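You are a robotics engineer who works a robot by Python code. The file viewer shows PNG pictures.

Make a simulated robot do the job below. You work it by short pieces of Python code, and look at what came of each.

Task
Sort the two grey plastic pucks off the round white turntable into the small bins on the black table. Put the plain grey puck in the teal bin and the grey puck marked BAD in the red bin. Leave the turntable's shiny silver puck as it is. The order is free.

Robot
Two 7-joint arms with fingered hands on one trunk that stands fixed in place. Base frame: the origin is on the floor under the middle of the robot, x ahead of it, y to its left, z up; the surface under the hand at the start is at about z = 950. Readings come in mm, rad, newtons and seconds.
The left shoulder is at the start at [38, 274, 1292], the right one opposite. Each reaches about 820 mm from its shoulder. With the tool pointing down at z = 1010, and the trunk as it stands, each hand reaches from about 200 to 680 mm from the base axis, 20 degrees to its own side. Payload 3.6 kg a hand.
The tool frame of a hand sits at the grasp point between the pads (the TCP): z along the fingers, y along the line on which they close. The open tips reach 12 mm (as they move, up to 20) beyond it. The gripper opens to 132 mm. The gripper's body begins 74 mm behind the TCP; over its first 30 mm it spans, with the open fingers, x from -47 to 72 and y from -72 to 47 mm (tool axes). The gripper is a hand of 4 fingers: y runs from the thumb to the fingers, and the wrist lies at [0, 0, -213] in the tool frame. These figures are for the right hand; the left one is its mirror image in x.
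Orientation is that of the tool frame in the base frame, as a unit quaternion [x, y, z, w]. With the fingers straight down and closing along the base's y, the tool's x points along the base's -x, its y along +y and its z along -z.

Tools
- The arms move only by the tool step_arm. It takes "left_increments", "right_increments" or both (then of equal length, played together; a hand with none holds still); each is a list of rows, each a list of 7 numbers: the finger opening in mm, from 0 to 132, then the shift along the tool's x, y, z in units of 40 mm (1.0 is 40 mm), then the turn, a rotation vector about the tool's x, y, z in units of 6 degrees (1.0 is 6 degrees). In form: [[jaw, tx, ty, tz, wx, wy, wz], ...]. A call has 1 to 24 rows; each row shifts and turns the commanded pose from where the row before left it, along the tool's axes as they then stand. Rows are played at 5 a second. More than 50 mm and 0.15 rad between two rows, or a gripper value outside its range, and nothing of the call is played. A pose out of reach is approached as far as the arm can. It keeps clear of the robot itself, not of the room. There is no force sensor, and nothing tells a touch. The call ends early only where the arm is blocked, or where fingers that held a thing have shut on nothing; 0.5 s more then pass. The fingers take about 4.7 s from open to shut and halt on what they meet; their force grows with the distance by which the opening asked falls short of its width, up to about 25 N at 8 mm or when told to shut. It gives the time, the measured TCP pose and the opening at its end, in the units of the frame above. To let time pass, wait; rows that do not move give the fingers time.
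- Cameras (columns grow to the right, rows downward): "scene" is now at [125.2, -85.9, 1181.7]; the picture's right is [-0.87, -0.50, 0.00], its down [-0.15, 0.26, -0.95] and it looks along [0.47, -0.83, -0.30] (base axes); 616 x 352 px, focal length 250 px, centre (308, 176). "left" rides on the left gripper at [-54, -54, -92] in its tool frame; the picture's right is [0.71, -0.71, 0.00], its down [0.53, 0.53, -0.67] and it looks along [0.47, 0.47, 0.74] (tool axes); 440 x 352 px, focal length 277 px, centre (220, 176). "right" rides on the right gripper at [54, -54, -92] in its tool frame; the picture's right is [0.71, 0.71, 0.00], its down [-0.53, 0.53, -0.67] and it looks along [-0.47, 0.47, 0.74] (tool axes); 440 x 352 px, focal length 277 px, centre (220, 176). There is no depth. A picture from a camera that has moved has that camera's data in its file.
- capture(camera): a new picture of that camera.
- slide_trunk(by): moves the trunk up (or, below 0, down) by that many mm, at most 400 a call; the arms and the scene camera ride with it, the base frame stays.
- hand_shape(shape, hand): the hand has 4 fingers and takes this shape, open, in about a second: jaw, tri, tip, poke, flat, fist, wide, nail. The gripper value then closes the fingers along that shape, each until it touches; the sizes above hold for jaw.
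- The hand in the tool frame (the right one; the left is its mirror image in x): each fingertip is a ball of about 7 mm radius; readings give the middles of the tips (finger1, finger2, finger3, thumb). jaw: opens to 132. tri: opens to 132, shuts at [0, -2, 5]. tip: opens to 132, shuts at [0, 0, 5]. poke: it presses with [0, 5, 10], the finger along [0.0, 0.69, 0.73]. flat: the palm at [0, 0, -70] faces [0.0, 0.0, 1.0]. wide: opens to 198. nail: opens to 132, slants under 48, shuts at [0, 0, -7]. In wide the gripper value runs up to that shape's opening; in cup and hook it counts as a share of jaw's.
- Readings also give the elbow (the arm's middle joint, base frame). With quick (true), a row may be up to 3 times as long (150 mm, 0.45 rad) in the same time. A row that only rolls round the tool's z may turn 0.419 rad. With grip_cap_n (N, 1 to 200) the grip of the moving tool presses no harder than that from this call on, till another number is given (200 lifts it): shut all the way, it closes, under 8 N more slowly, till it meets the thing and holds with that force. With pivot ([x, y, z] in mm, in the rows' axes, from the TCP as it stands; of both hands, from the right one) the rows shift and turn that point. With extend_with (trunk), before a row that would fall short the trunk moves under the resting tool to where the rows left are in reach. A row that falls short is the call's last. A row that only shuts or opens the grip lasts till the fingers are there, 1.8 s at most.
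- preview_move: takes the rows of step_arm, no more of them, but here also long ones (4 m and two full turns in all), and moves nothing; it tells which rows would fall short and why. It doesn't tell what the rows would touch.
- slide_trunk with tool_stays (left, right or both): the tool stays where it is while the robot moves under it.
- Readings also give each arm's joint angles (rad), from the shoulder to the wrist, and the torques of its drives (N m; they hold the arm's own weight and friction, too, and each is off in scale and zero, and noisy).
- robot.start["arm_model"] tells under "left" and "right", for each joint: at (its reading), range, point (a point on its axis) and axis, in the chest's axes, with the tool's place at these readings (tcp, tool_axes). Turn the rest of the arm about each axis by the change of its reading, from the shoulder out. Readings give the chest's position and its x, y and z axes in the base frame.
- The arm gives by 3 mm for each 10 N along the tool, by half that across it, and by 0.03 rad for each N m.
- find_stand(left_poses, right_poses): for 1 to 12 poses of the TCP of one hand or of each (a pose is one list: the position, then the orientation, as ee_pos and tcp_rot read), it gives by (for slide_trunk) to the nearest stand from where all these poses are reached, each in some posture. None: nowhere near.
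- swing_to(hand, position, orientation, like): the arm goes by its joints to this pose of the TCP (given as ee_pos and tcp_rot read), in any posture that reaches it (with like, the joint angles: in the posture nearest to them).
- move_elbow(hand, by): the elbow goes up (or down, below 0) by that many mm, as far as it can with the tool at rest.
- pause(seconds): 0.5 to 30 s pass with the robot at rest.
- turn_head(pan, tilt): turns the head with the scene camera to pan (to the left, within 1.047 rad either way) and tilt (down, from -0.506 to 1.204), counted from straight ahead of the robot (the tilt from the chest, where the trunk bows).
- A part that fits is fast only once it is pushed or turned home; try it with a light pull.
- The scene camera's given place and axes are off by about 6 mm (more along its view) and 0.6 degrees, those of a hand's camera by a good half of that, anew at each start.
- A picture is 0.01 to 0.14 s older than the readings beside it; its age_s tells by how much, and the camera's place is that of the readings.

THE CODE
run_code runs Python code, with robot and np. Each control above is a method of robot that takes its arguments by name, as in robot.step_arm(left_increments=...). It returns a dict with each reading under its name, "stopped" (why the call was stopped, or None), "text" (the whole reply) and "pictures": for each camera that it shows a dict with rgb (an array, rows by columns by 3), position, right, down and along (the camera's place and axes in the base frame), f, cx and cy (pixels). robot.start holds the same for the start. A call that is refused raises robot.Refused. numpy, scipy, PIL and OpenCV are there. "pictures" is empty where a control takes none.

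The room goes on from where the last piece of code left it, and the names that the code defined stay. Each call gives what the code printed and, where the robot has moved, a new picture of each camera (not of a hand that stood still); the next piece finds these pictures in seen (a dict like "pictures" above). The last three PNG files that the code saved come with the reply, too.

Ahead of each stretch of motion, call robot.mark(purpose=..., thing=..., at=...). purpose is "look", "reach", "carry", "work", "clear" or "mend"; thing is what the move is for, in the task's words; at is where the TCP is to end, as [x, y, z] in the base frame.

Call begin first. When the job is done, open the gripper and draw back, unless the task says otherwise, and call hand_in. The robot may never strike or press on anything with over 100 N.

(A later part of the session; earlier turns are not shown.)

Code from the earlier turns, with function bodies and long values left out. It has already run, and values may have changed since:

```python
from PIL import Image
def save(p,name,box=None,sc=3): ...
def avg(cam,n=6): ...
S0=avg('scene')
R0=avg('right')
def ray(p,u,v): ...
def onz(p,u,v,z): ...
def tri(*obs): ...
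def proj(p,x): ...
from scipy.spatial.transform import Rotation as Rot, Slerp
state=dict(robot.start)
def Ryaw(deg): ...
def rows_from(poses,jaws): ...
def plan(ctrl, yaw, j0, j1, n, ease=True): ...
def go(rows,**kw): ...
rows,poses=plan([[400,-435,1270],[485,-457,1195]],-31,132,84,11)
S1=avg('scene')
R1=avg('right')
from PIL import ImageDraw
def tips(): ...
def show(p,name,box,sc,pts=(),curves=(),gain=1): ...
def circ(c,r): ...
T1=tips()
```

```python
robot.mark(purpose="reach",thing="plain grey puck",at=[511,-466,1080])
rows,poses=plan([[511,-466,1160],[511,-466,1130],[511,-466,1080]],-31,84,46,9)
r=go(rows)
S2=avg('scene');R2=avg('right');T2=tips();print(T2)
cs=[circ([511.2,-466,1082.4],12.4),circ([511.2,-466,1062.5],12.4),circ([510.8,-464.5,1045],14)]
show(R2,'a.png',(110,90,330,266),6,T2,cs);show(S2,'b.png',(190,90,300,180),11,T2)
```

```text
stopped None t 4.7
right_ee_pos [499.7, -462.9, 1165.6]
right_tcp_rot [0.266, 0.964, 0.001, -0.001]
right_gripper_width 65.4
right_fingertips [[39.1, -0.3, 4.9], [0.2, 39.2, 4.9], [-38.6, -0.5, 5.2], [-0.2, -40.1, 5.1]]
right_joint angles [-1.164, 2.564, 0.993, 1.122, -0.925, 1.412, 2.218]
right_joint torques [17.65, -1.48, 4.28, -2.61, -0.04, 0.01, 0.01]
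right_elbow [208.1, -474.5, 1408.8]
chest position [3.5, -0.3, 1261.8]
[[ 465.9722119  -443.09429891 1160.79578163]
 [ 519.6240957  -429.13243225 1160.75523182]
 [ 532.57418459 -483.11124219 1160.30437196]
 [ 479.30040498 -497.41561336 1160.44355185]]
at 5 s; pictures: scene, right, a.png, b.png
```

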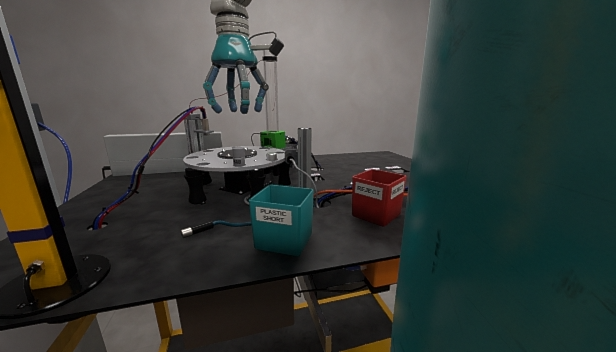

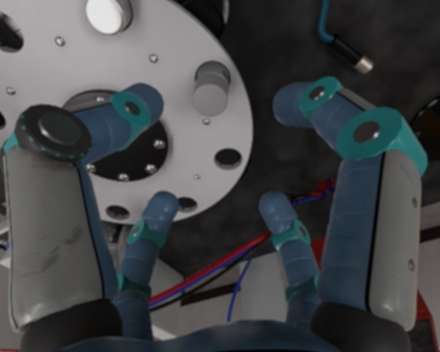

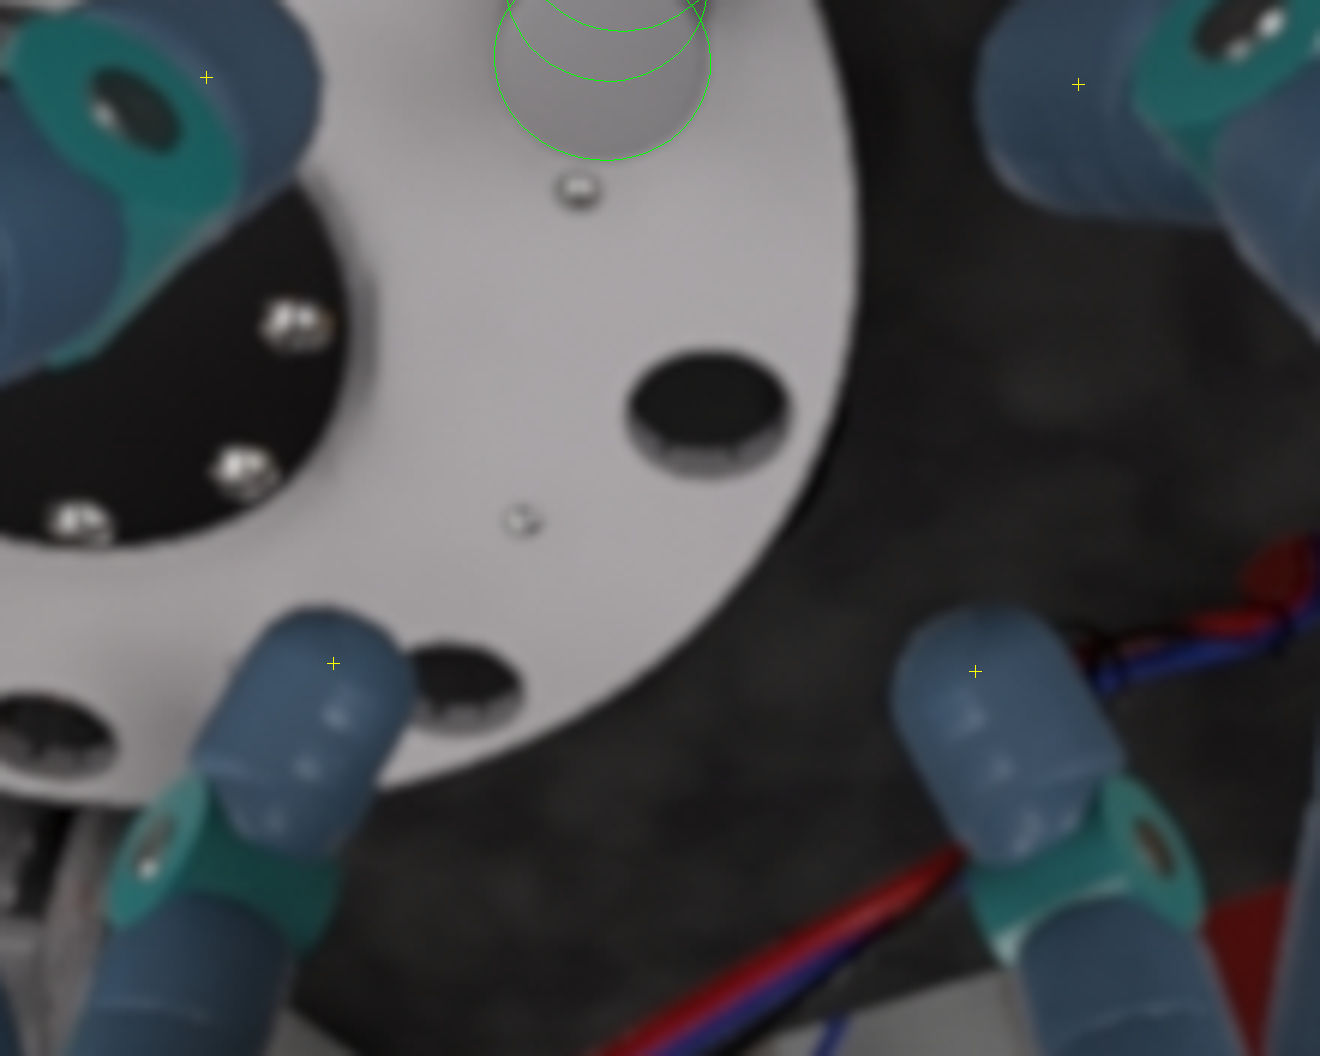

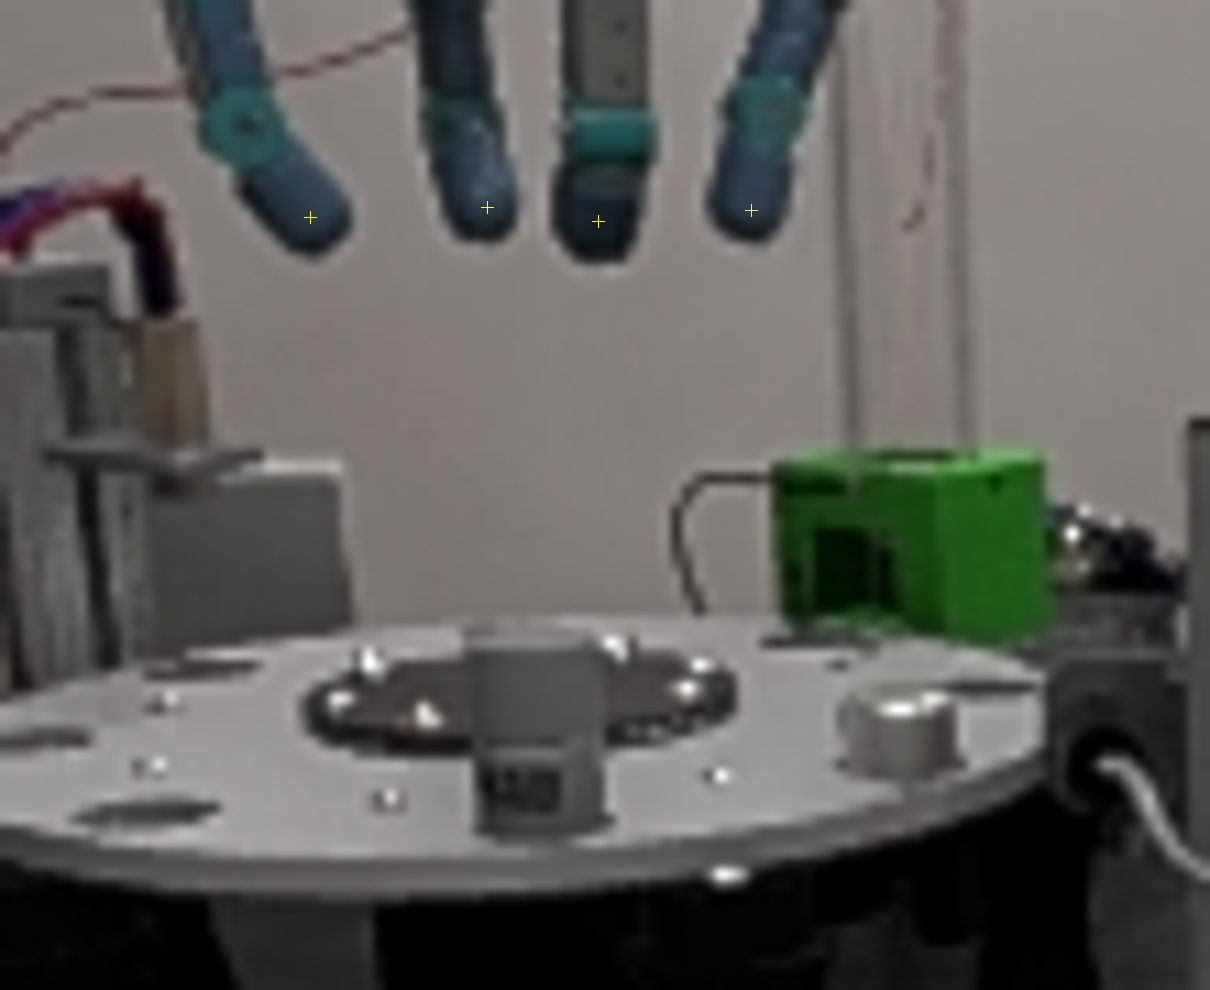

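```python
print(r['text'])
rows,poses=plan([[511,-466,1140],[511,-466,1080]],-31,65,46,8)
print(robot.preview_move(right_increments=rows)['text'])
M=robot.start['arm_model']['right']
def fk(q,full=False):
    Rr=np.eye(3);t=np.zeros(3);pts=[]
    for i in range(7):
        a=np.array(M['axis'][i]);a=a/np.linalg.norm(a);p=np.array(M['point'][i])
        pts.append(Rr@p+t)
        Ri=Rot.from_rotvec(a*(q[i]-M['at'][i])).as_matrix()
        t=t+Rr@(p-Ri@p);Rr=Rr@Ri
    C=np.array(state['chest axes']).T;c=np.array(state['chest position'])
    P=C@(Rr@np.array(M['tcp'])+t)+c;O=C@Rr@np.array(M['tool_axes']).T
    return (P,Rot.from_matrix(O),[C@x+c for x in pts]) if full else (P,Rot.from_matrix(O))
q=np.array(state['right_joint angles']);P,O,pts=fk(q,True);print(P,O.as_quat(),np.round(pts))
```

```text
clock: 4.7
left_ee_pos: [419.7, -7.7, 1281.6]
left_tcp_rot: [-0.001, 1.0, 0.0, 0.0]
left_gripper_width: 131.9
left_shape: jaw
left_fingertips: [[-73.0, -0.2, 5.6], [0.8, 73.7, 4.6], [73.8, 1.1, 5.5], [0.4, -73.4, 5.2]]
left_joint angles: [2.114, 0.496, -1.422, 1.292, -1.004, 1.649, -0.323]
left_joint torques: [9.72, 7.92, 4.24, -2.11, -0.04, 0.05, 0.09]
left_elbow: [302.4, 256.0, 1459.4]
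right_ee_pos: [499.7, -462.9, 1165.6]
right_tcp_rot: [0.266, 0.964, 0.001, -0.001]
right_gripper_width: 65.4
right_shape: jaw
right_fingertips: [[39.1, -0.3, 4.9], [0.2, 39.2, 4.9], [-38.6, -0.5, 5.2], [-0.2, -40.1, 5.1]]
right_joint angles: [-1.164, 2.564, 0.993, 1.122, -0.925, 1.412, 2.218]
right_joint torques: [17.65, -1.48, 4.28, -2.61, -0.04, 0.01, 0.01]
right_elbow: [208.1, -474.5, 1408.8]
right hand out of reach, approached as far as the arm can: row 4 (row 4: joint 1, 2 at its end (1 is at the shoulder); short by 18.0 mm and 0.0 rad)
right joints allow a turn about the tool's z of: [0.698, -5.236]
trunk travel left (down, up): [-539.0, 137.0]
chest position: [3.5, -0.3, 1261.8]
chest axes: [[1.0, -0.0002, -0.0059], [0.0002, 1.0, 0.0001], [0.0059, -0.0001, 1.0]]
head pan, tilt: [-1.051, 0.3]
right hand would fall short: row 2, 3, 4, 5, 7 (row 2: joint 1, 2 at its end (1 is at the shoulder); short by 11.0 mm and 0.0 rad; another posture of the arm reaches the last pose; with extend_with the robot looks for a place from which the rows are in reach)
right fingertips at the last pose, as now bent (base frame): [[477.0, -445.0, 1075.0], [531.0, -432.0, 1075.0], [544.0, -486.0, 1075.0], [490.0, -500.0, 1075.0]]
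[ 499.97576482 -463.56530732 1167.96924213] [2.65610520e-01 9.64079140e-01 1.54501028e-03 2.75504374e-04] [[  23. -215. 1263.]
 [   4. -279. 1275.]
 [  59. -341. 1319.]
 [ 212. -472. 1409.]
 [ 307. -485. 1412.]
 [ 500. -464. 1381.]
 [ 500. -464. 1326.]]
at 5 s; pictures: scene
```

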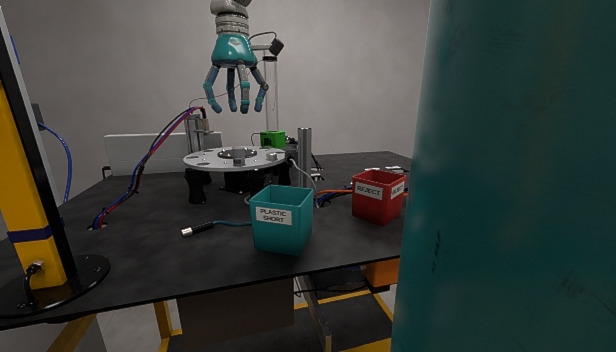

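```python
from scipy.optimize import least_squares
lo,hi=np.array(M['range']).T
def ik(P,Rr,q0,fix=None):
    def f(q):
        p,o=fk(q);e=np.r_[(p-P)/100,(o*Rr.inv()).as_rotvec()*3]
        return np.r_[e,(q[fix[0]]-fix[1])*3] if fix else np.r_[e,1e-3*(q-q0)]
    s=least_squares(f,np.clip(q0,lo+1e-4,hi-1e-4),bounds=(lo,hi),max_nfev=60)
    return s.x,np.linalg.norm(s.fun[:7])
keys={'now':([500,-463,1166],-31),'pre':([511,-466,1150],-31),'A':([511,-466,1080],-31),'Bup':([334,-379,1090],-31),'B':([334,-379,1000],-31),'C':([511,-465,1060],-57),'Dup':([233,-549,1140],-57),'D':([233,-549,1000],-57)}
np.set_printoptions(suppress=True,linewidth=160)
for k,(P,y) in keys.items():
    print(k)
    for j1 in np.arange(-1.1,2.5,0.4):
        got=[]
        for q0 in ([j1,2.3,0.5,1.2,-0.8,1.4,2.2],[j1,1.0,-1,1.2,0.8,1.4,1.5],[j1,1.6,-1.5,1.2,0,1.4,2.0]):
            q,e=ik(np.array(P,float),Ryaw(y),np.array(q0),(0,j1))
            if e<2e-3 and not any(np.abs(q-g).max()<0.05 for g in got):
                got.append(q);print('  ',q.round(2),fk(q,True)[2][3].round())
```

```text
now
   [ 1.3   1.32 -0.99  1.36 -1.5   1.78  2.45] [ 225. -530. 1318.]
   [ 1.7   1.38 -1.64  1.36 -1.23  1.53  2.4 ] [ 216. -519. 1380.]
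   [ 2.1   1.27 -2.32  1.35 -0.92  1.29  2.27] [ 218. -485. 1441.]
pre
   [ 1.3   1.29 -1.03  1.31 -1.51  1.74  2.42] [ 232. -525. 1313.]
   [ 1.7   1.34 -1.7   1.31 -1.21  1.48  2.37] [ 226. -513. 1378.]
   [ 2.1   1.2  -2.43  1.3  -0.82  1.22  2.2 ] [ 233. -470. 1442.]
A
   [ 0.9   1.07 -0.47  1.33 -1.9   1.89  2.39] [ 238. -515. 1211.]
   [ 1.3   1.3  -1.27  1.35 -1.44  1.5   2.43] [ 229. -528. 1308.]
   [ 1.7   1.3  -1.93  1.35 -1.15  1.26  2.36] [ 235. -508. 1371.]
Bup
   [-1.1   2.17  1.03  2.12 -1.28  1.21  2.87] [ 116. -545. 1397.]
   [-0.7   2.29  0.56  2.14 -1.15  1.04  2.8 ] [ 120. -521. 1437.]
   [ 0.5   1.32 -0.23  2.22 -1.57  1.89  3.  ] [ 138. -572. 1213.]
   [ 0.9   1.63 -0.82  2.25 -1.43  1.51  2.97] [ 124. -578. 1317.]
   [ 1.3   1.7  -1.29  2.26 -1.4   1.38  2.95] [ 124. -572. 1352.]
   [ 1.7   1.7  -1.75  2.26 -1.39  1.29  2.94] [ 124. -564. 1379.]
   [ 2.1   1.66 -2.22  2.25 -1.36  1.17  2.91] [ 127. -552. 1409.]
B
   [-1.1   2.38  0.69  2.1  -1.38  0.82  2.92] [ 165. -515. 1404.]
   [ 0.5   1.42 -0.6   2.21 -1.73  1.53  2.98] [ 126. -579. 1230.]
C
   [ 0.9   1.1  -0.57  1.34 -1.85  1.8   2.86] [ 233. -520. 1214.]
   [ 1.3   1.3  -1.34  1.35 -1.43  1.44  2.89] [ 230. -528. 1306.]
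   [ 1.7   1.27 -1.99  1.35 -1.12  1.19  2.81] [ 241. -504. 1368.]
Dup
   [-1.1   1.56  1.21  2.05 -1.36  1.65  2.78] [ -53. -583. 1325.]
   [-0.7   1.47  0.97  2.06 -1.44  1.84  2.82] [ -42. -590. 1273.]
   [ 0.5   2.44 -0.91  2.12 -0.93  1.05  2.48] [ -23. -503. 1481.]
   [ 0.9   2.34 -1.14  2.13 -1.11  1.24  2.61] [ -44. -534. 1435.]
   [ 1.3   2.29 -1.41  2.14 -1.23  1.39  2.67] [ -53. -553. 1395.]
   [ 1.7   2.29 -1.71  2.14 -1.33  1.53  2.72] [ -56. -565. 1357.]
   [ 2.1   2.33 -1.99  2.13 -1.43  1.69  2.75] [ -53. -572. 1313.]
D
   [-1.1   1.64  0.71  2.07 -1.56  1.18  2.82] [ -32. -587. 1323.]
   [-0.7   1.41  0.52  2.09 -1.7   1.47  2.8 ] [ -52. -588. 1245.]
   [-0.3   2.34 -0.57  2.11 -1.01  0.51  2.55] [  78. -522. 1456.]
   [ 0.1   2.18 -0.83  2.13 -1.26  0.71  2.71] [  37. -550. 1426.]
   [ 0.5   2.13 -1.16  2.15 -1.37  0.81  2.76] [  18. -562. 1406.]
   [ 0.9   2.11 -1.51  2.15 -1.44  0.9   2.78] [   5. -568. 1390.]
   [ 1.3   2.12 -1.87  2.15 -1.51  0.97  2.79] [  -7. -573. 1373.]
   [ 1.7   2.16 -2.21  2.14 -1.58  1.07  2.79] [ -20. -576. 1351.]
   [ 2.1   2.27 -2.5   2.12 -1.67  1.24  2.77] [ -39. -577. 1310.]
at 5 s; pictures: none, as the robot has not moved
```

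```python
q=np.array(state['right_joint angles']);q1=np.array([1.3,1.29,-1.03,1.31,-1.51,1.74,2.42])
print('swing path',[fk(q+(q1-q)*t)[0].round().tolist() for t in np.linspace(0,1,7)])
print('table edge',onz(S0,0,326,957).round(),onz(S0,400,255,957).round(),onz(R0,260,5,957).round(),onz(R0,240,238,957).round())
keys={'now':([500,-463,1166],-31),'A':([511,-466,1080],-31),'Aup':([511,-466,1120],-31),'Bup':([334,-379,1090],-28),'B':([334,-379,1000],-28),'C':([511,-465,1060],-40),'Cup':([500,-465,1150],-40),'mid':([370,-480,1170],-48),'Dup':([233,-549,1120],-57),'D':([233,-549,1000],-57)}
for dz in (140,170,200):
  print('== trunk',-dz)
  for k,(P,y) in keys.items():
    out=[]
    for j1 in np.arange(-1.1,0.7,0.2):
        qq,e=ik(np.array(P,float)+[0,0,dz],Ryaw(y),np.array([j1,2.3,0.5,1.5,-0.8,1.4,2.2]),(0,j1))
        if e<2e-3: out.append((qq.round(2),(fk(qq,True)[2][3]-[0,0,dz]).round()))
    print(k,len(out),*(out[0] if out else ()),'...',*(out[-1] if out else ()))
L0=avg('left',3);save(L0,'a.png',None,2.5)
```

```text
swing path [[500.0, -464.0, 1168.0], [445.0, -588.0, 1260.0], [374.0, -670.0, 1272.0], [345.0, -695.0, 1218.0], [378.0, -657.0, 1153.0], [445.0, -571.0, 1125.0], [511.0, -466.0, 1151.0]]
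table edge [ 501. -102.  957.] [ 166. -436.  957.] [ 225. -370.  957.] [584. -13. 957.]
== trunk -140
now 0 ...
A 0 ...
Aup 0 ...
Bup 6 [-1.1   2.13  1.47  1.96 -1.09  1.66  2.78] [ 102. -548. 1264.] ... [-0.1   2.47  0.21  2.   -0.72  1.27  2.47] [  68. -474. 1367.]
B 5 [-1.1   2.13  1.2   2.09 -1.21  1.38  2.8 ] [ 104. -550. 1257.] ... [-0.3   2.52  0.16  2.13 -0.8   0.95  2.5 ] [ 102. -465. 1364.]
C 0 ...
Cup 0 ...
mid 5 [-1.1   2.16  1.56  1.47 -1.16  1.93  2.74] [ 111. -541. 1270.] ... [-0.3   2.32  0.47  1.49 -0.85  1.68  2.58] [  86. -506. 1332.]
Dup 1 [-1.1   1.66  1.56  1.86 -1.21  1.98  2.8 ] [ -27. -582. 1210.] ... [-1.1   1.66  1.56  1.86 -1.21  1.98  2.8 ] [ -27. -582. 1210.]
D 6 [-1.1   1.56  1.21  2.05 -1.36  1.65  2.78] [ -53. -583. 1185.] ... [ 0.5   2.44 -0.91  2.12 -0.93  1.05  2.48] [ -23. -503. 1341.]
== trunk -170
now 0 ...
A 0 ...
Aup 0 ...
Bup 6 [-1.1   2.14  1.56  1.9  -1.06  1.75  2.78] [ 105. -544. 1238.] ... [-0.1   2.41  0.32  1.93 -0.74  1.41  2.51] [  66. -486. 1327.]
B 5 [-1.1   2.12  1.3   2.06 -1.17  1.48  2.79] [ 101. -550. 1229.] ... [-0.3   2.35  0.34  2.09 -0.91  1.18  2.61] [  89. -502. 1305.]
C 0 ...
Cup 0 ...
mid 4 [-0.9   2.21  1.38  1.37 -1.11  1.98  2.7 ] [ 114. -530. 1258.] ... [-0.3   2.37  0.49  1.4  -0.82  1.75  2.54] [  90. -496. 1312.]
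Dup 0 ...
D 4 [-1.1   1.57  1.3   2.02 -1.32  1.73  2.79] [ -50. -583. 1160.] ... [ 0.5   2.5  -0.86  2.08 -0.85  1.12  2.43] [ -29. -490. 1321.]
== trunk -200
now 0 ...
A 0 ...
Aup 0 ...
Bup 6 [-1.1   2.17  1.64  1.83 -1.04  1.84  2.78] [ 111. -540. 1212.] ... [-0.1   2.4   0.39  1.86 -0.72  1.52  2.51] [  65. -487. 1297.]
B 5 [-1.1   2.12  1.39  2.01 -1.13  1.57  2.78] [ 100. -550. 1201.] ... [-0.3   2.28  0.46  2.04 -0.91  1.33  2.64] [  83. -514. 1264.]
C 0 ...
Cup 0 ...
mid 3 [-0.7   2.28  1.16  1.27 -1.04  2.    2.64] [ 115. -514. 1250.] ... [-0.3   2.43  0.49  1.29 -0.78  1.81  2.49] [  95. -481. 1294.]
Dup 0 ...
D 4 [-1.1   1.59  1.39  1.98 -1.27  1.81  2.79] [ -44. -583. 1136.] ... [ 0.5   2.54 -0.81  2.04 -0.78  1.19  2.38] [ -34. -479. 1300.]
at 5 s; pictures: a.png
```

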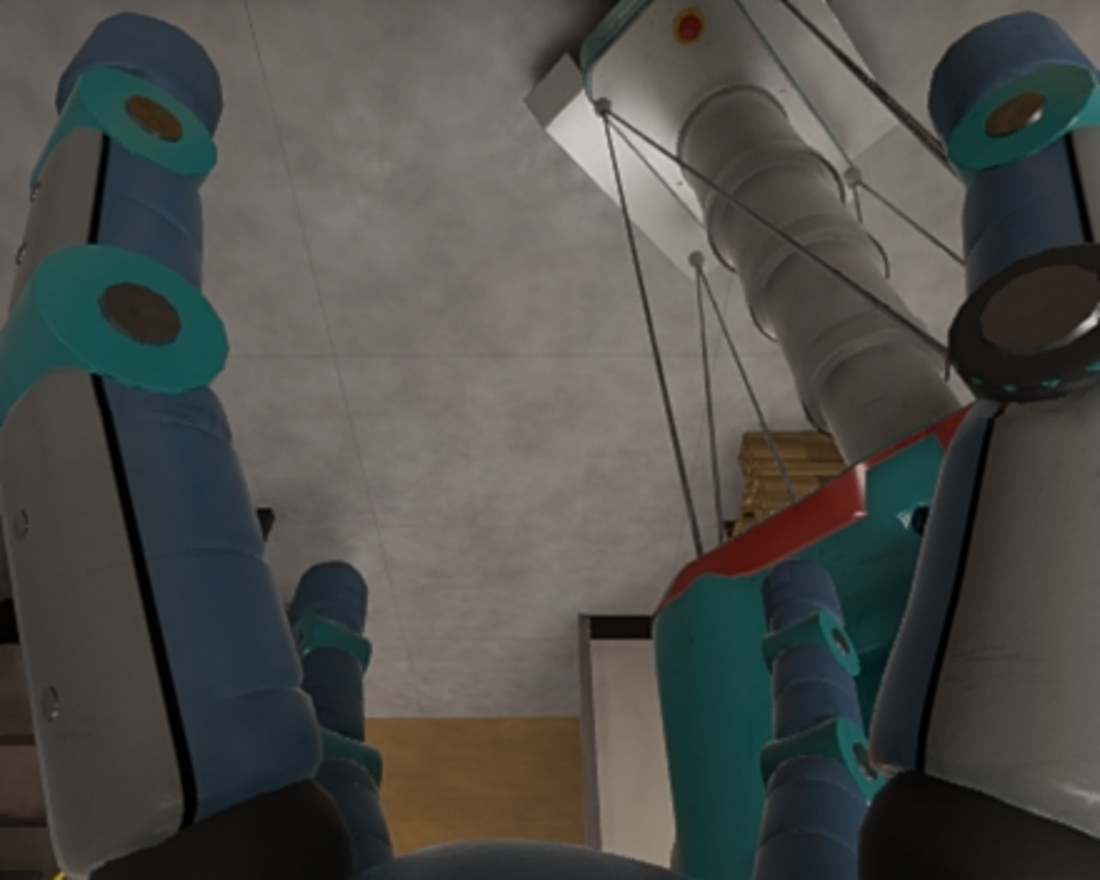

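```python
from scipy.optimize import minimize
def minlean(P,dz,mg=0.04):
    P=np.array(P,float)+[0,0,dz]
    q0=np.array(state['right_joint angles']);q0=np.clip(q0,lo+mg,hi-mg)
    def cost(q):
        z=fk(q)[1].apply([0,0,1]);return 100*(z[0]**2+z[1]**2)
    s=minimize(cost,q0,bounds=list(zip(lo+mg,hi-mg)),constraints={'type':'eq','fun':lambda q:(fk(q)[0]-P)/100},method='SLSQP')
    z=fk(s.x)[1].apply([0,0,1]);return round(np.degrees(np.arccos(-z[2])),1),round(np.degrees(np.arctan2(z[1],z[0]))),s.x.round(2),s.success
for dz in (-100,0,50,85,120,160,200,250):
    print(dz,'now',minlean([500,-463,1166],dz,0.0)[:2],'A',minlean([511,-466,1080],dz),'C',minlean([511,-465,1060],dz))
```

```text
-100 now (np.float64(8.3), 3) A (np.float64(37.2), 4, array([-1.11,  2.53,  0.35,  1.76,  0.01, -0.1 ,  1.05]), False) C (np.float64(35.7), 4, array([-1.11,  2.53,  0.33,  1.77,  0.02, -0.1 ,  1.08]), False)
0 now (np.float64(0.3), 2) A (np.float64(13.8), 3, array([-1.11,  2.53,  0.69,  1.42, -0.89,  0.82,  2.08]), True) C (np.float64(17.2), 4, array([-1.11,  2.53,  0.63,  1.48, -0.9 ,  0.68,  2.1 ]), True)
50 now (np.float64(0.0), 48) A (np.float64(8.4), 3, array([-1.11,  2.53,  0.83,  1.29, -0.9 ,  1.11,  2.07]), True) C (np.float64(10.2), 3, array([-1.11,  2.53,  0.78,  1.34, -0.89,  1.  ,  2.07]), True)
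85 now (np.float64(1.0), 1) A (np.float64(6.5), 3, array([-1.11,  2.53,  0.93,  1.21, -0.93,  1.26,  2.07]), True) C (np.float64(7.5), 3, array([-1.11,  2.53,  0.87,  1.25, -0.91,  1.18,  2.07]), True)
120 now (np.float64(3.0), 1) A (np.float64(5.8), 2, array([-1.11,  2.53,  1.03,  1.13, -0.96,  1.39,  2.07]), True) C (np.float64(6.1), 3, array([-1.11,  2.53,  0.97,  1.18, -0.94,  1.32,  2.06]), True)
160 now (np.float64(6.7), 0) A (np.float64(6.3), 2, array([-1.11,  2.53,  1.15,  1.06, -1.02,  1.52,  2.07]), True) C (np.float64(5.9), 2, array([-1.11,  2.53,  1.09,  1.1 , -0.99,  1.46,  2.06]), True)
200 now (np.float64(11.7), -1) A (np.float64(8.1), 1, array([-1.11,  2.53,  1.28,  0.99, -1.09,  1.62,  2.07]), True) C (np.float64(7.0), 2, array([-1.11,  2.53,  1.22,  1.03, -1.05,  1.57,  2.07]), True)
250 now (np.float64(19.0), -1) A (np.float64(12.3), 1, array([-1.11,  2.53,  1.47,  0.92, -1.21,  1.71,  2.08]), True) C (np.float64(10.4), 1, array([-1.11,  2.53,  1.39,  0.95, -1.16,  1.68,  2.08]), True)
at 5 s; pictures: none, as the robot has not moved
```

```python
def Rl(yaw,lean=0,az=3):
    ax=np.array([np.sin(np.radians(az)),-np.cos(np.radians(az)),0])
    return Rot.from_rotvec(ax*np.radians(lean))*Rot.from_euler('z',yaw,degrees=True)*Rot.from_quat([0,1,0,0])
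def Ryaw(y): return y if isinstance(y,Rot) else Rl(y)
print(Rl(-31,6).apply([0,0,1]))
print(minlean([511,-465,1060],85,0),minlean([511,-465,1150],85,0))
for lean in (5,6,7):
    W=[([511,-466,1080],-31,lean),([511,-466,1105],-31,lean),([470,-446,1120],-31,lean*.8),([400,-412,1110],-30,2),([334,-379,1075],-29,0),([334,-379,1015],-29,0),([334,-379,1085],-29,0),([420,-420,1120],-35,3),([480,-450,1115],-40,lean*.9),([511,-465,1095],-42,lean),([511,-465,1059],-42,lean),([511,-465,1100],-42,lean),([470,-455,1130],-44,lean*.8),([370,-440,1140],-48,3),([280,-480,1120],-53,1),([233,-549,1080],-57,0),([233,-549,1015],-57,0),([233,-549,1160],-57,0)]
    rows=rows_from([(np.array(p,float)+[0,0,85],Rl(y,l)) for p,y,l in W],[65]*len(W))
    print(lean,robot.preview_move(right_increments=rows)['text'])
# space under the left hand
pts=[[420,-8,z] for z in (1190,1270)]+[[473,-62,z] for z in (1200,1270,1350)]+[[420,-81,1190],[493,-8,1190]]
print([proj(R0,p).round() for p in pts],[proj(S0,p).round() for p in pts])
show(R0,'a.png',(150,150,440,352),4,pts)
```

```text
[ 0.10438521  0.0054706  -0.9945219 ]
(np.float64(4.1), 1, array([-1.15,  2.57,  0.9 ,  1.18, -0.89,  1.26,  2.06]), True) (np.float64(3.3), 1, array([-1.15,  2.57,  1.18,  0.99, -1.02,  1.57,  2.06]), True)
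5 every row is in reach
right fingertips at the last pose, as now bent (base frame): [[210.0, -515.0, 1238.0], [264.0, -526.0, 1238.0], [252.0, -580.0, 1238.0], [198.0, -569.0, 1238.0]]
6 every row is in reach
right fingertips at the last pose, as now bent (base frame): [[210.0, -514.0, 1238.0], [264.0, -526.0, 1239.0], [252.0, -580.0, 1239.0], [198.0, -569.0, 1238.0]]
7 every row is in reach
right fingertips at the last pose, as now bent (base frame): [[210.0, -514.0, 1238.0], [264.0, -526.0, 1239.0], [252.0, -580.0, 1239.0], [197.0, -569.0, 1238.0]]
[array([325., 317.]), array([341., 376.]), array([279., 323.]), array([287., 376.]), array([299., 457.]), array([299., 303.]), array([288., 329.])] [array([-702.,   68.]), array([-1188.,  -372.]), array([-253.,   64.]), array([-351.,  -96.]), array([-514., -364.]), array([-176.,   82.]), array([-524.,   78.])]
at 5 s; pictures: scene, a.png
```

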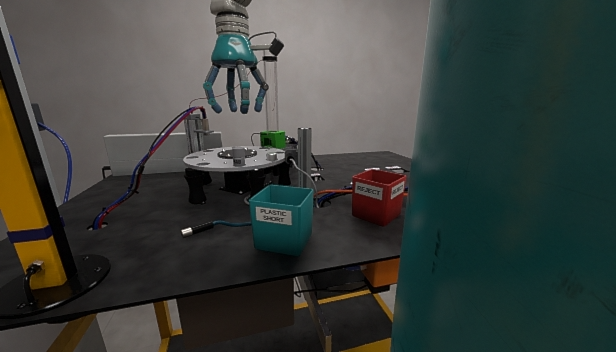

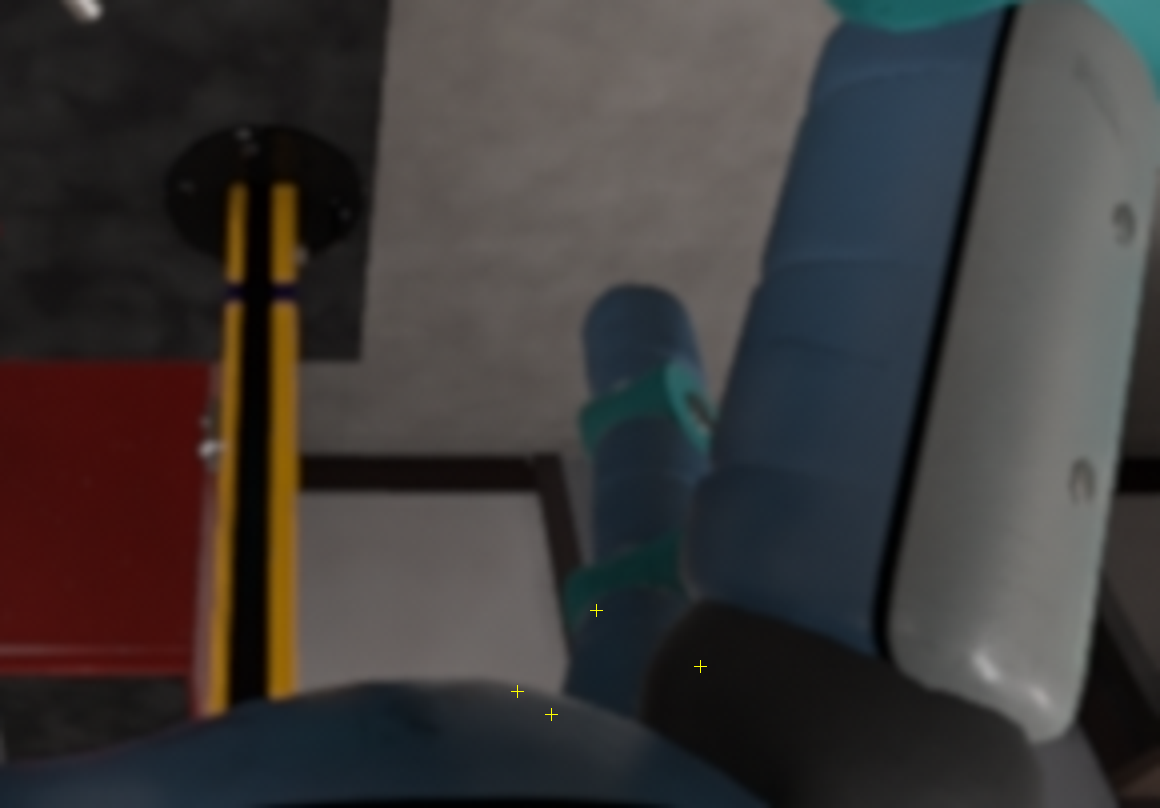

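```python
robot.mark(purpose="reach",thing="plain grey puck",at=[510.6,-466,1080])
rows,poses=plan([[510.6,-466,1164]],Rl(-31,5.5),65,50,4)
r=go(rows)
p=np.array(state['right_ee_pos'])
if np.linalg.norm(p[:2]-[510.6,-466])<3 and abs(p[2]-1164)<4:
    r=robot.slide_trunk(by=float(1080.5-p[2]));state.update(r)
print(r['text'])
S2=avg('scene');R2=avg('right');T2=tips();print(T2)
show(R2,'a.png',(110,80,330,256),6,T2,cs)
c=proj(S2,[511,-466,1090]).astype(int);show(S2,'b.png',(c[0]-55,c[1]-55,c[0]+55,c[1]+35),11,T2)
```

```text
stopped None t 5.8
right_ee_pos [509.0, -464.8, 1164.1]
right_tcp_rot [0.269, 0.962, 0.014, 0.048]
right_gripper_width 48.6
right_fingertips [[30.0, -0.1, 5.0], [0.0, 30.0, 4.9], [-30.2, 0.2, 5.0], [-0.6, -30.4, 4.6]]
right_joint angles [-1.147, 2.524, 0.986, 1.192, -0.958, 1.297, 2.255]
right_joint torques [17.08, -0.95, 4.36, -2.51, -0.06, -0.07, 0.05]
right_elbow [201.2, -479.7, 1409.8]
chest position [3.6, -0.2, 1261.8]
clock: 7.3
left_ee_pos: [419.6, -8.3, 1199.1]
left_tcp_rot: [-0.001, 1.0, -0.001, 0.0]
left_gripper_width: 131.9
left_shape: jaw
left_fingertips: [[-73.0, -0.2, 5.6], [0.8, 73.7, 4.6], [73.8, 1.1, 5.5], [0.4, -73.4, 5.2]]
left_joint angles: [2.002, 0.468, -1.208, 1.3, -1.168, 1.78, -0.243]
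left_joint torques: [9.81, 7.2, 4.27, -1.29, -0.11, -0.1, 0.11]
left_elbow: [328.6, 257.4, 1342.6]
right_ee_pos: [510.0, -464.8, 1081.8]
right_tcp_rot: [0.27, 0.962, 0.014, 0.048]
right_gripper_width: 49.4
right_shape: jaw
right_fingertips: [[31.0, 0.1, 5.4], [0.2, 31.0, 4.6], [-30.5, 0.6, 5.3], [-0.6, -32.0, 4.6]]
right_joint angles: [-1.005, 2.56, 0.761, 1.218, -0.819, 1.225, 2.204]
right_joint torques: [15.37, 2.0, 3.75, -2.95, 0.0, -0.09, 0.02]
right_elbow: [202.8, -468.3, 1346.0]
trunk travel left (down, up): [-455.0, 220.0]
chest position: [4.8, 0.7, 1177.9]
chest axes: [[0.9998, -0.0001, -0.0198], [0.0001, 1.0, 0.0], [0.0198, 0.0, 0.9998]]
head pan, tilt: [-1.051, 0.3]
[[ 484.24955577 -448.57719645 1073.805923  ]
 [ 526.33793478 -438.21938364 1078.84319075]
 [ 536.75613103 -480.15399723 1079.14213963]
 [ 494.40266895 -492.43336224 1075.58384723]]
at 7 s; pictures: scene, right, left, a.png, b.png
```

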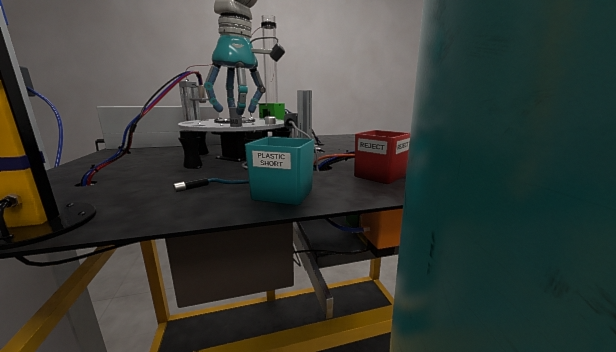

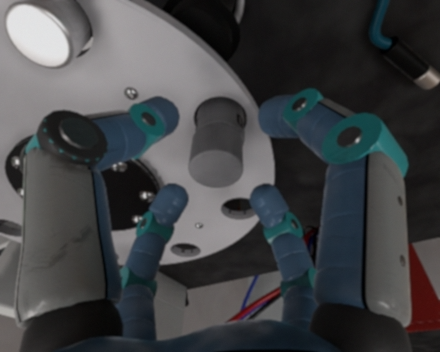

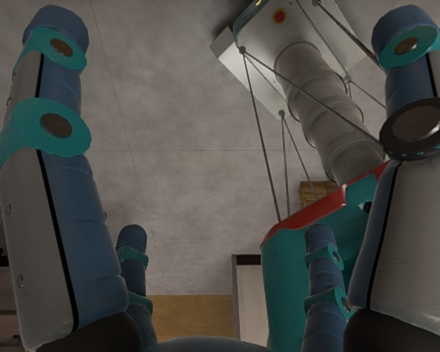

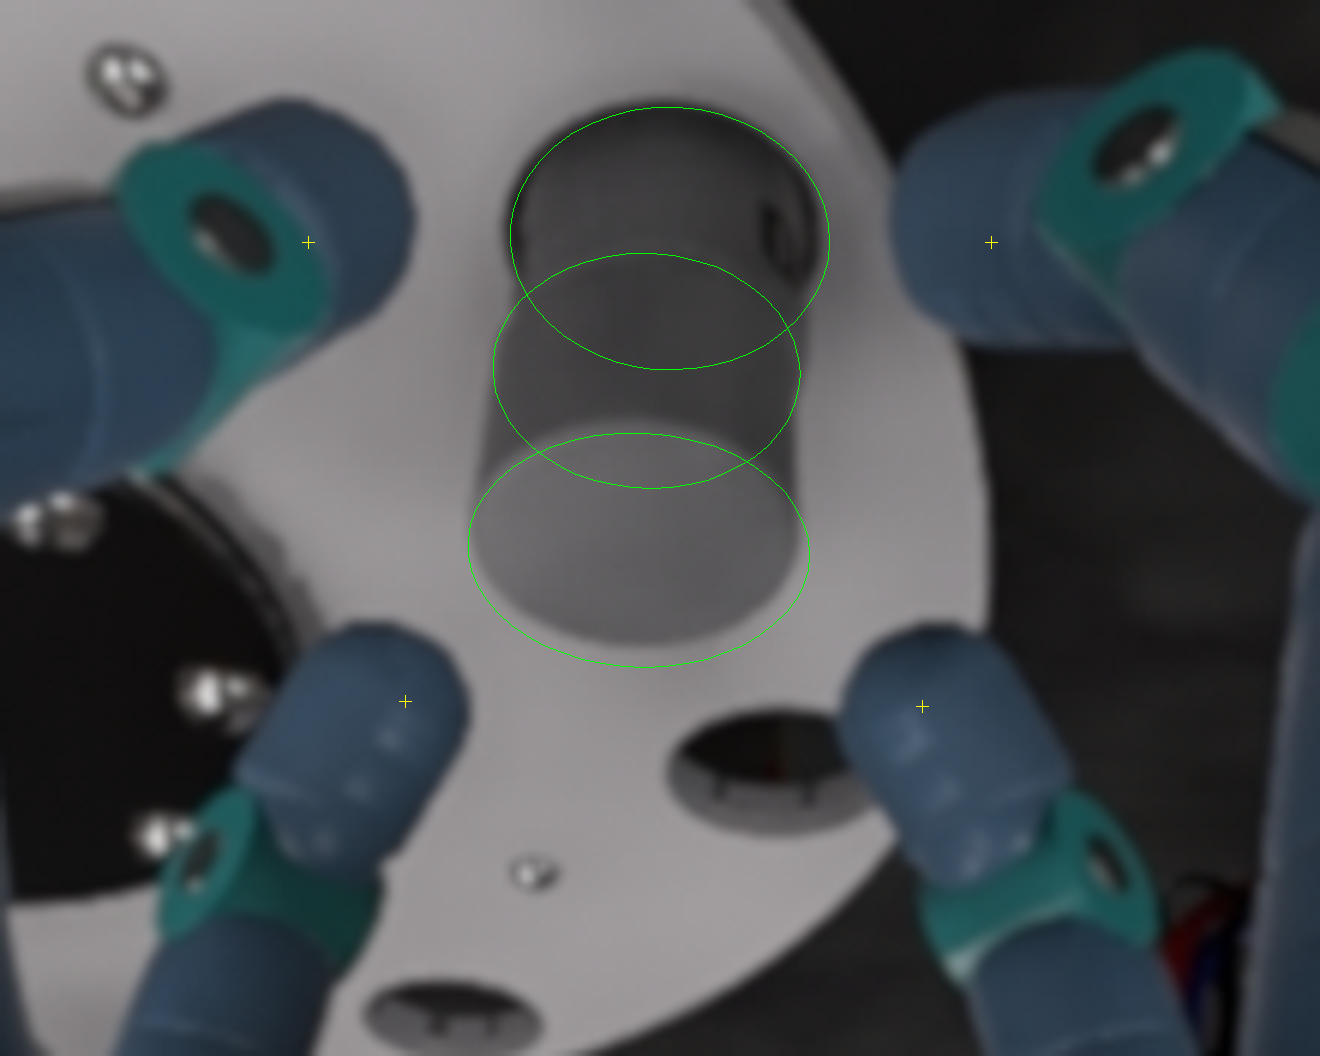

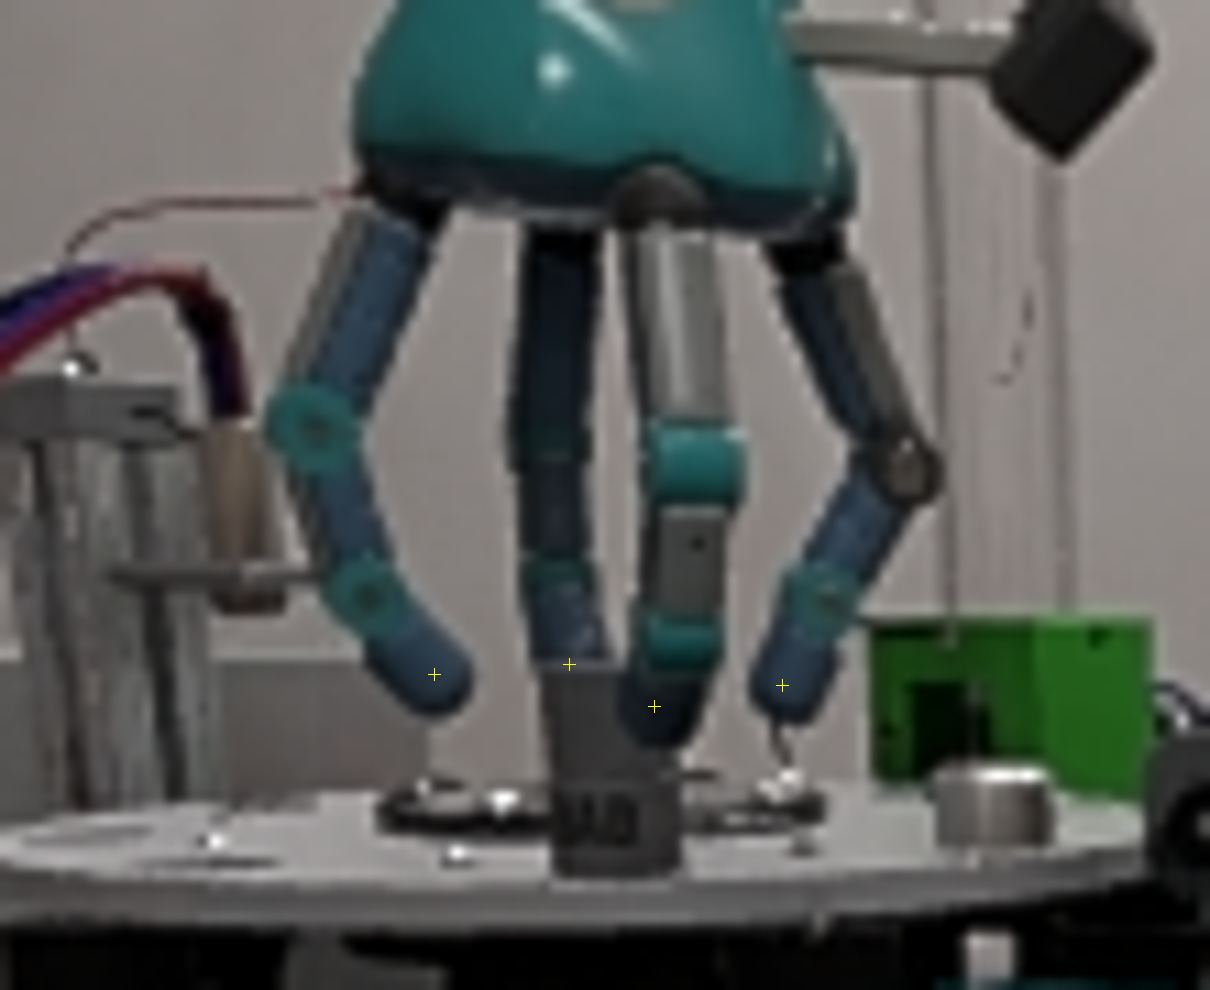

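```python
o=(c[0]-55,c[1]-55)
print('top',tri((S2,o[0]+608/11,o[1]+666/11),(R2,110+636/6,80+532/6),(R1,170+432/14,50+668/14)))
print('base',tri((S2,o[0]+618/11,o[1]+868/11),(R2,110+662/6,80+232/6),(R1,170+478/14,50+410/14)))
robot.mark(purpose="reach",thing="plain grey puck",at=[510.2,-465.6,1076.8])
rows,poses=plan([[510.2,-465.6,1076.8]],Rl(-31,5.5),49,36,2)
rows+= [[0,0,0,0,0,0,0]]
r=go(rows,grip_cap_n=10)
S3=avg('scene');R3=avg('right');T3=tips();print(T3)
show(R3,'a.png',(110,80,330,256),5,T3);show(S3,'b.png',(c[0]-55,c[1]-55,c[0]+55,c[1]+35),11,T3)
```

```text
top (array([ 512.1, -466.2, 1079.4]), [0.4, 0.4, 0.3])
base (array([ 511.9, -465. , 1042.9]), [0.9, 0.9, 0.3])
stopped None t 9.4
right_ee_pos [509.9, -466.1, 1074.8]
right_tcp_rot [0.265, 0.963, 0.014, 0.048]
right_gripper_width 23.0
right_fingertips [[17.7, -0.5, 5.0], [0.1, 16.5, 3.7], [-17.0, 0.0, 3.9], [-0.7, -17.4, 4.1]]
right_joint angles [-1.018, 2.56, 0.759, 1.22, -0.819, 1.215, 2.192]
right_joint torques [15.96, 1.19, 3.75, -3.46, -0.02, -0.05, -0.03]
right_elbow [204.2, -469.7, 1343.3]
chest position [5.2, 0.6, 1177.8]
[[ 495.01207926 -457.46512588 1068.29394397]
 [ 518.58245085 -451.86686771 1071.97458099]
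 [ 524.82369437 -474.79271728 1072.36483831]
 [ 502.05132138 -481.40151186 1069.86826818]]
at 9 s; pictures: scene, right, a.png, b.png
```

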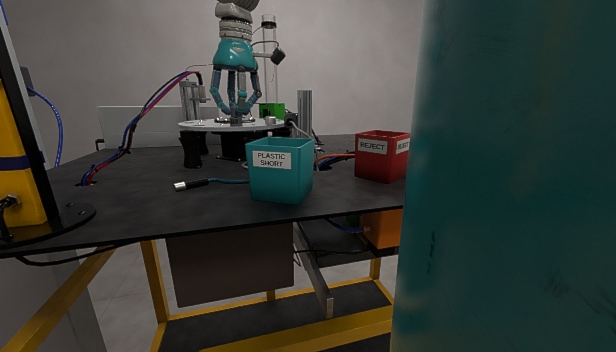

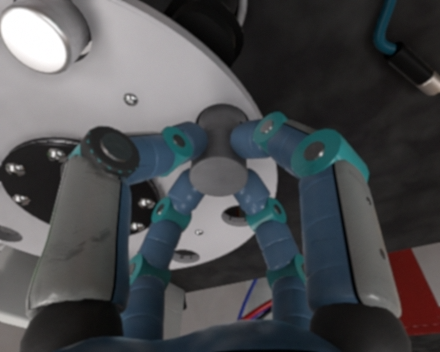

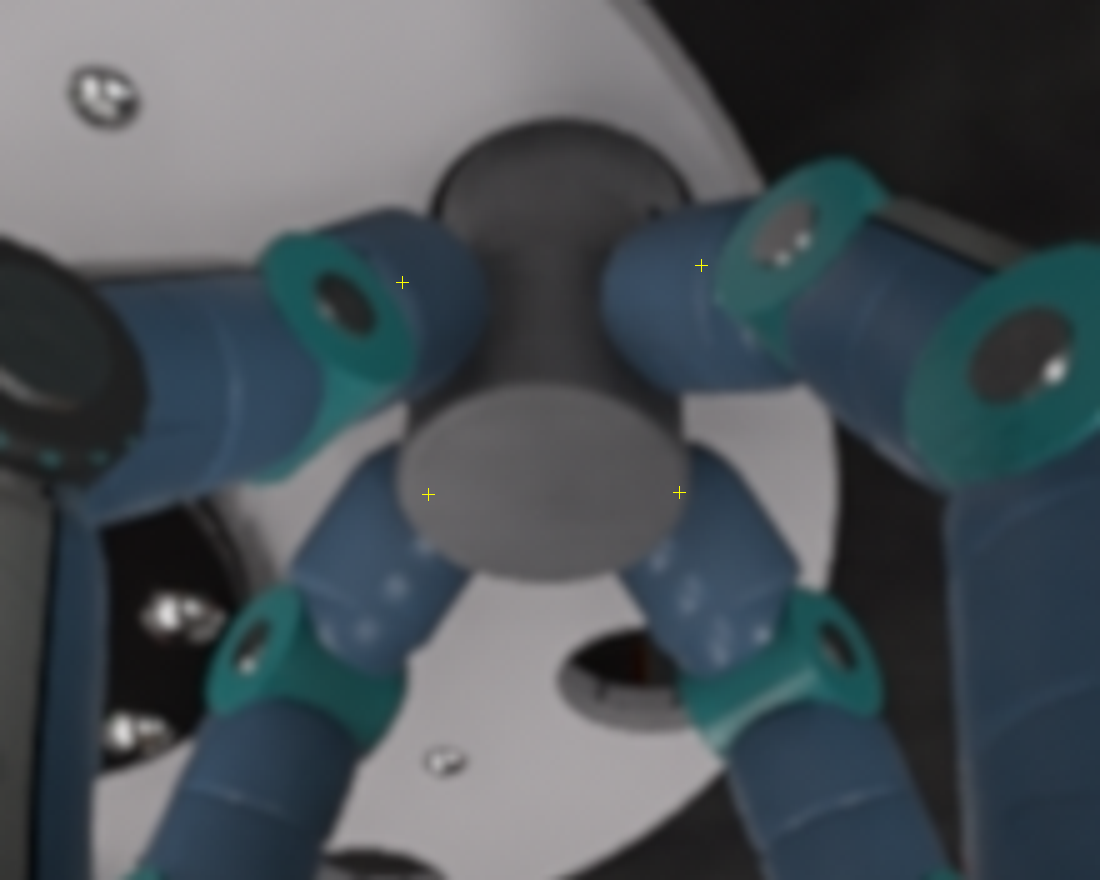

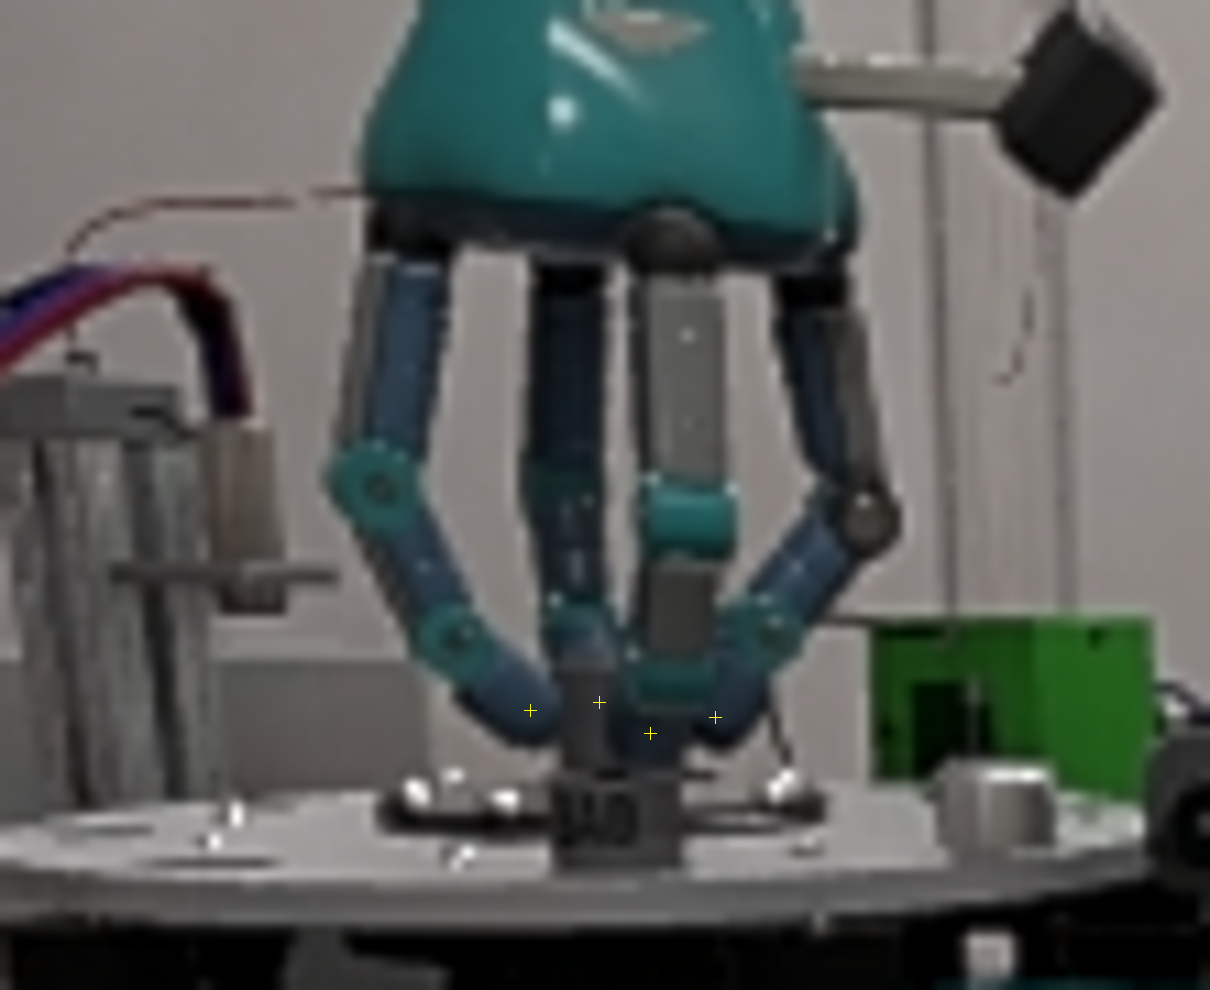

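```python
robot.mark(purpose="carry",thing="plain grey puck",at=[334.5,-379.5,1026])
rows,poses=plan([[510,-466,1150],[345,-385,1150],[334.5,-379.5,1075]],Rl(-31,0),0,0,14)
print(robot.preview_move(right_increments=rows)['text'])
print(np.round([p for p,_ in poses]))
if 'every row is in reach' in robot.preview_move(right_increments=rows)['text']:
    r=go(rows)
    S4=avg('scene');R4=avg('right');T4=tips()
    show(R4,'a.png',(0,0,440,352),3);show(S4,'b.png',(200,50,340,215),7,T4)
```

```text
every row is in reach
right fingertips at the last pose, as now bent (base frame): [[320.0, -371.0, 1071.0], [343.0, -365.0, 1072.0], [349.0, -388.0, 1072.0], [326.0, -394.0, 1072.0]]
[[ 509. -466. 1083.]
 [ 505. -464. 1095.]
 [ 496. -459. 1108.]
 [ 482. -452. 1118.]
 [ 464. -444. 1126.]
 [ 444. -434. 1130.]
 [ 424. -424. 1131.]
 [ 403. -413. 1129.]
 [ 383. -404. 1125.]
 [ 366. -395. 1117.]
 [ 351. -388. 1106.]
 [ 342. -383. 1095.]
 [ 336. -380. 1083.]
 [ 334. -380. 1075.]]
stopped None t 12.6
right_ee_pos [334.7, -379.4, 1075.9]
right_tcp_rot [0.269, 0.963, 0.002, 0.001]
right_gripper_width 23.0
right_fingertips [[17.7, -0.5, 5.0], [0.1, 16.5, 3.7], [-17.0, 0.0, 3.9], [-0.7, -17.4, 4.1]]
right_joint angles [-0.536, 2.185, 0.663, 2.093, -1.063, 1.314, 2.78]
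right_joint torques [8.56, 6.73, 4.93, -2.77, -0.06, 0.0, -0.05]
right_elbow [95.3, -534.1, 1349.5]
chest position [5.3, -0.3, 1177.9]
at 13 s; pictures: scene, right, a.png, b.png
```

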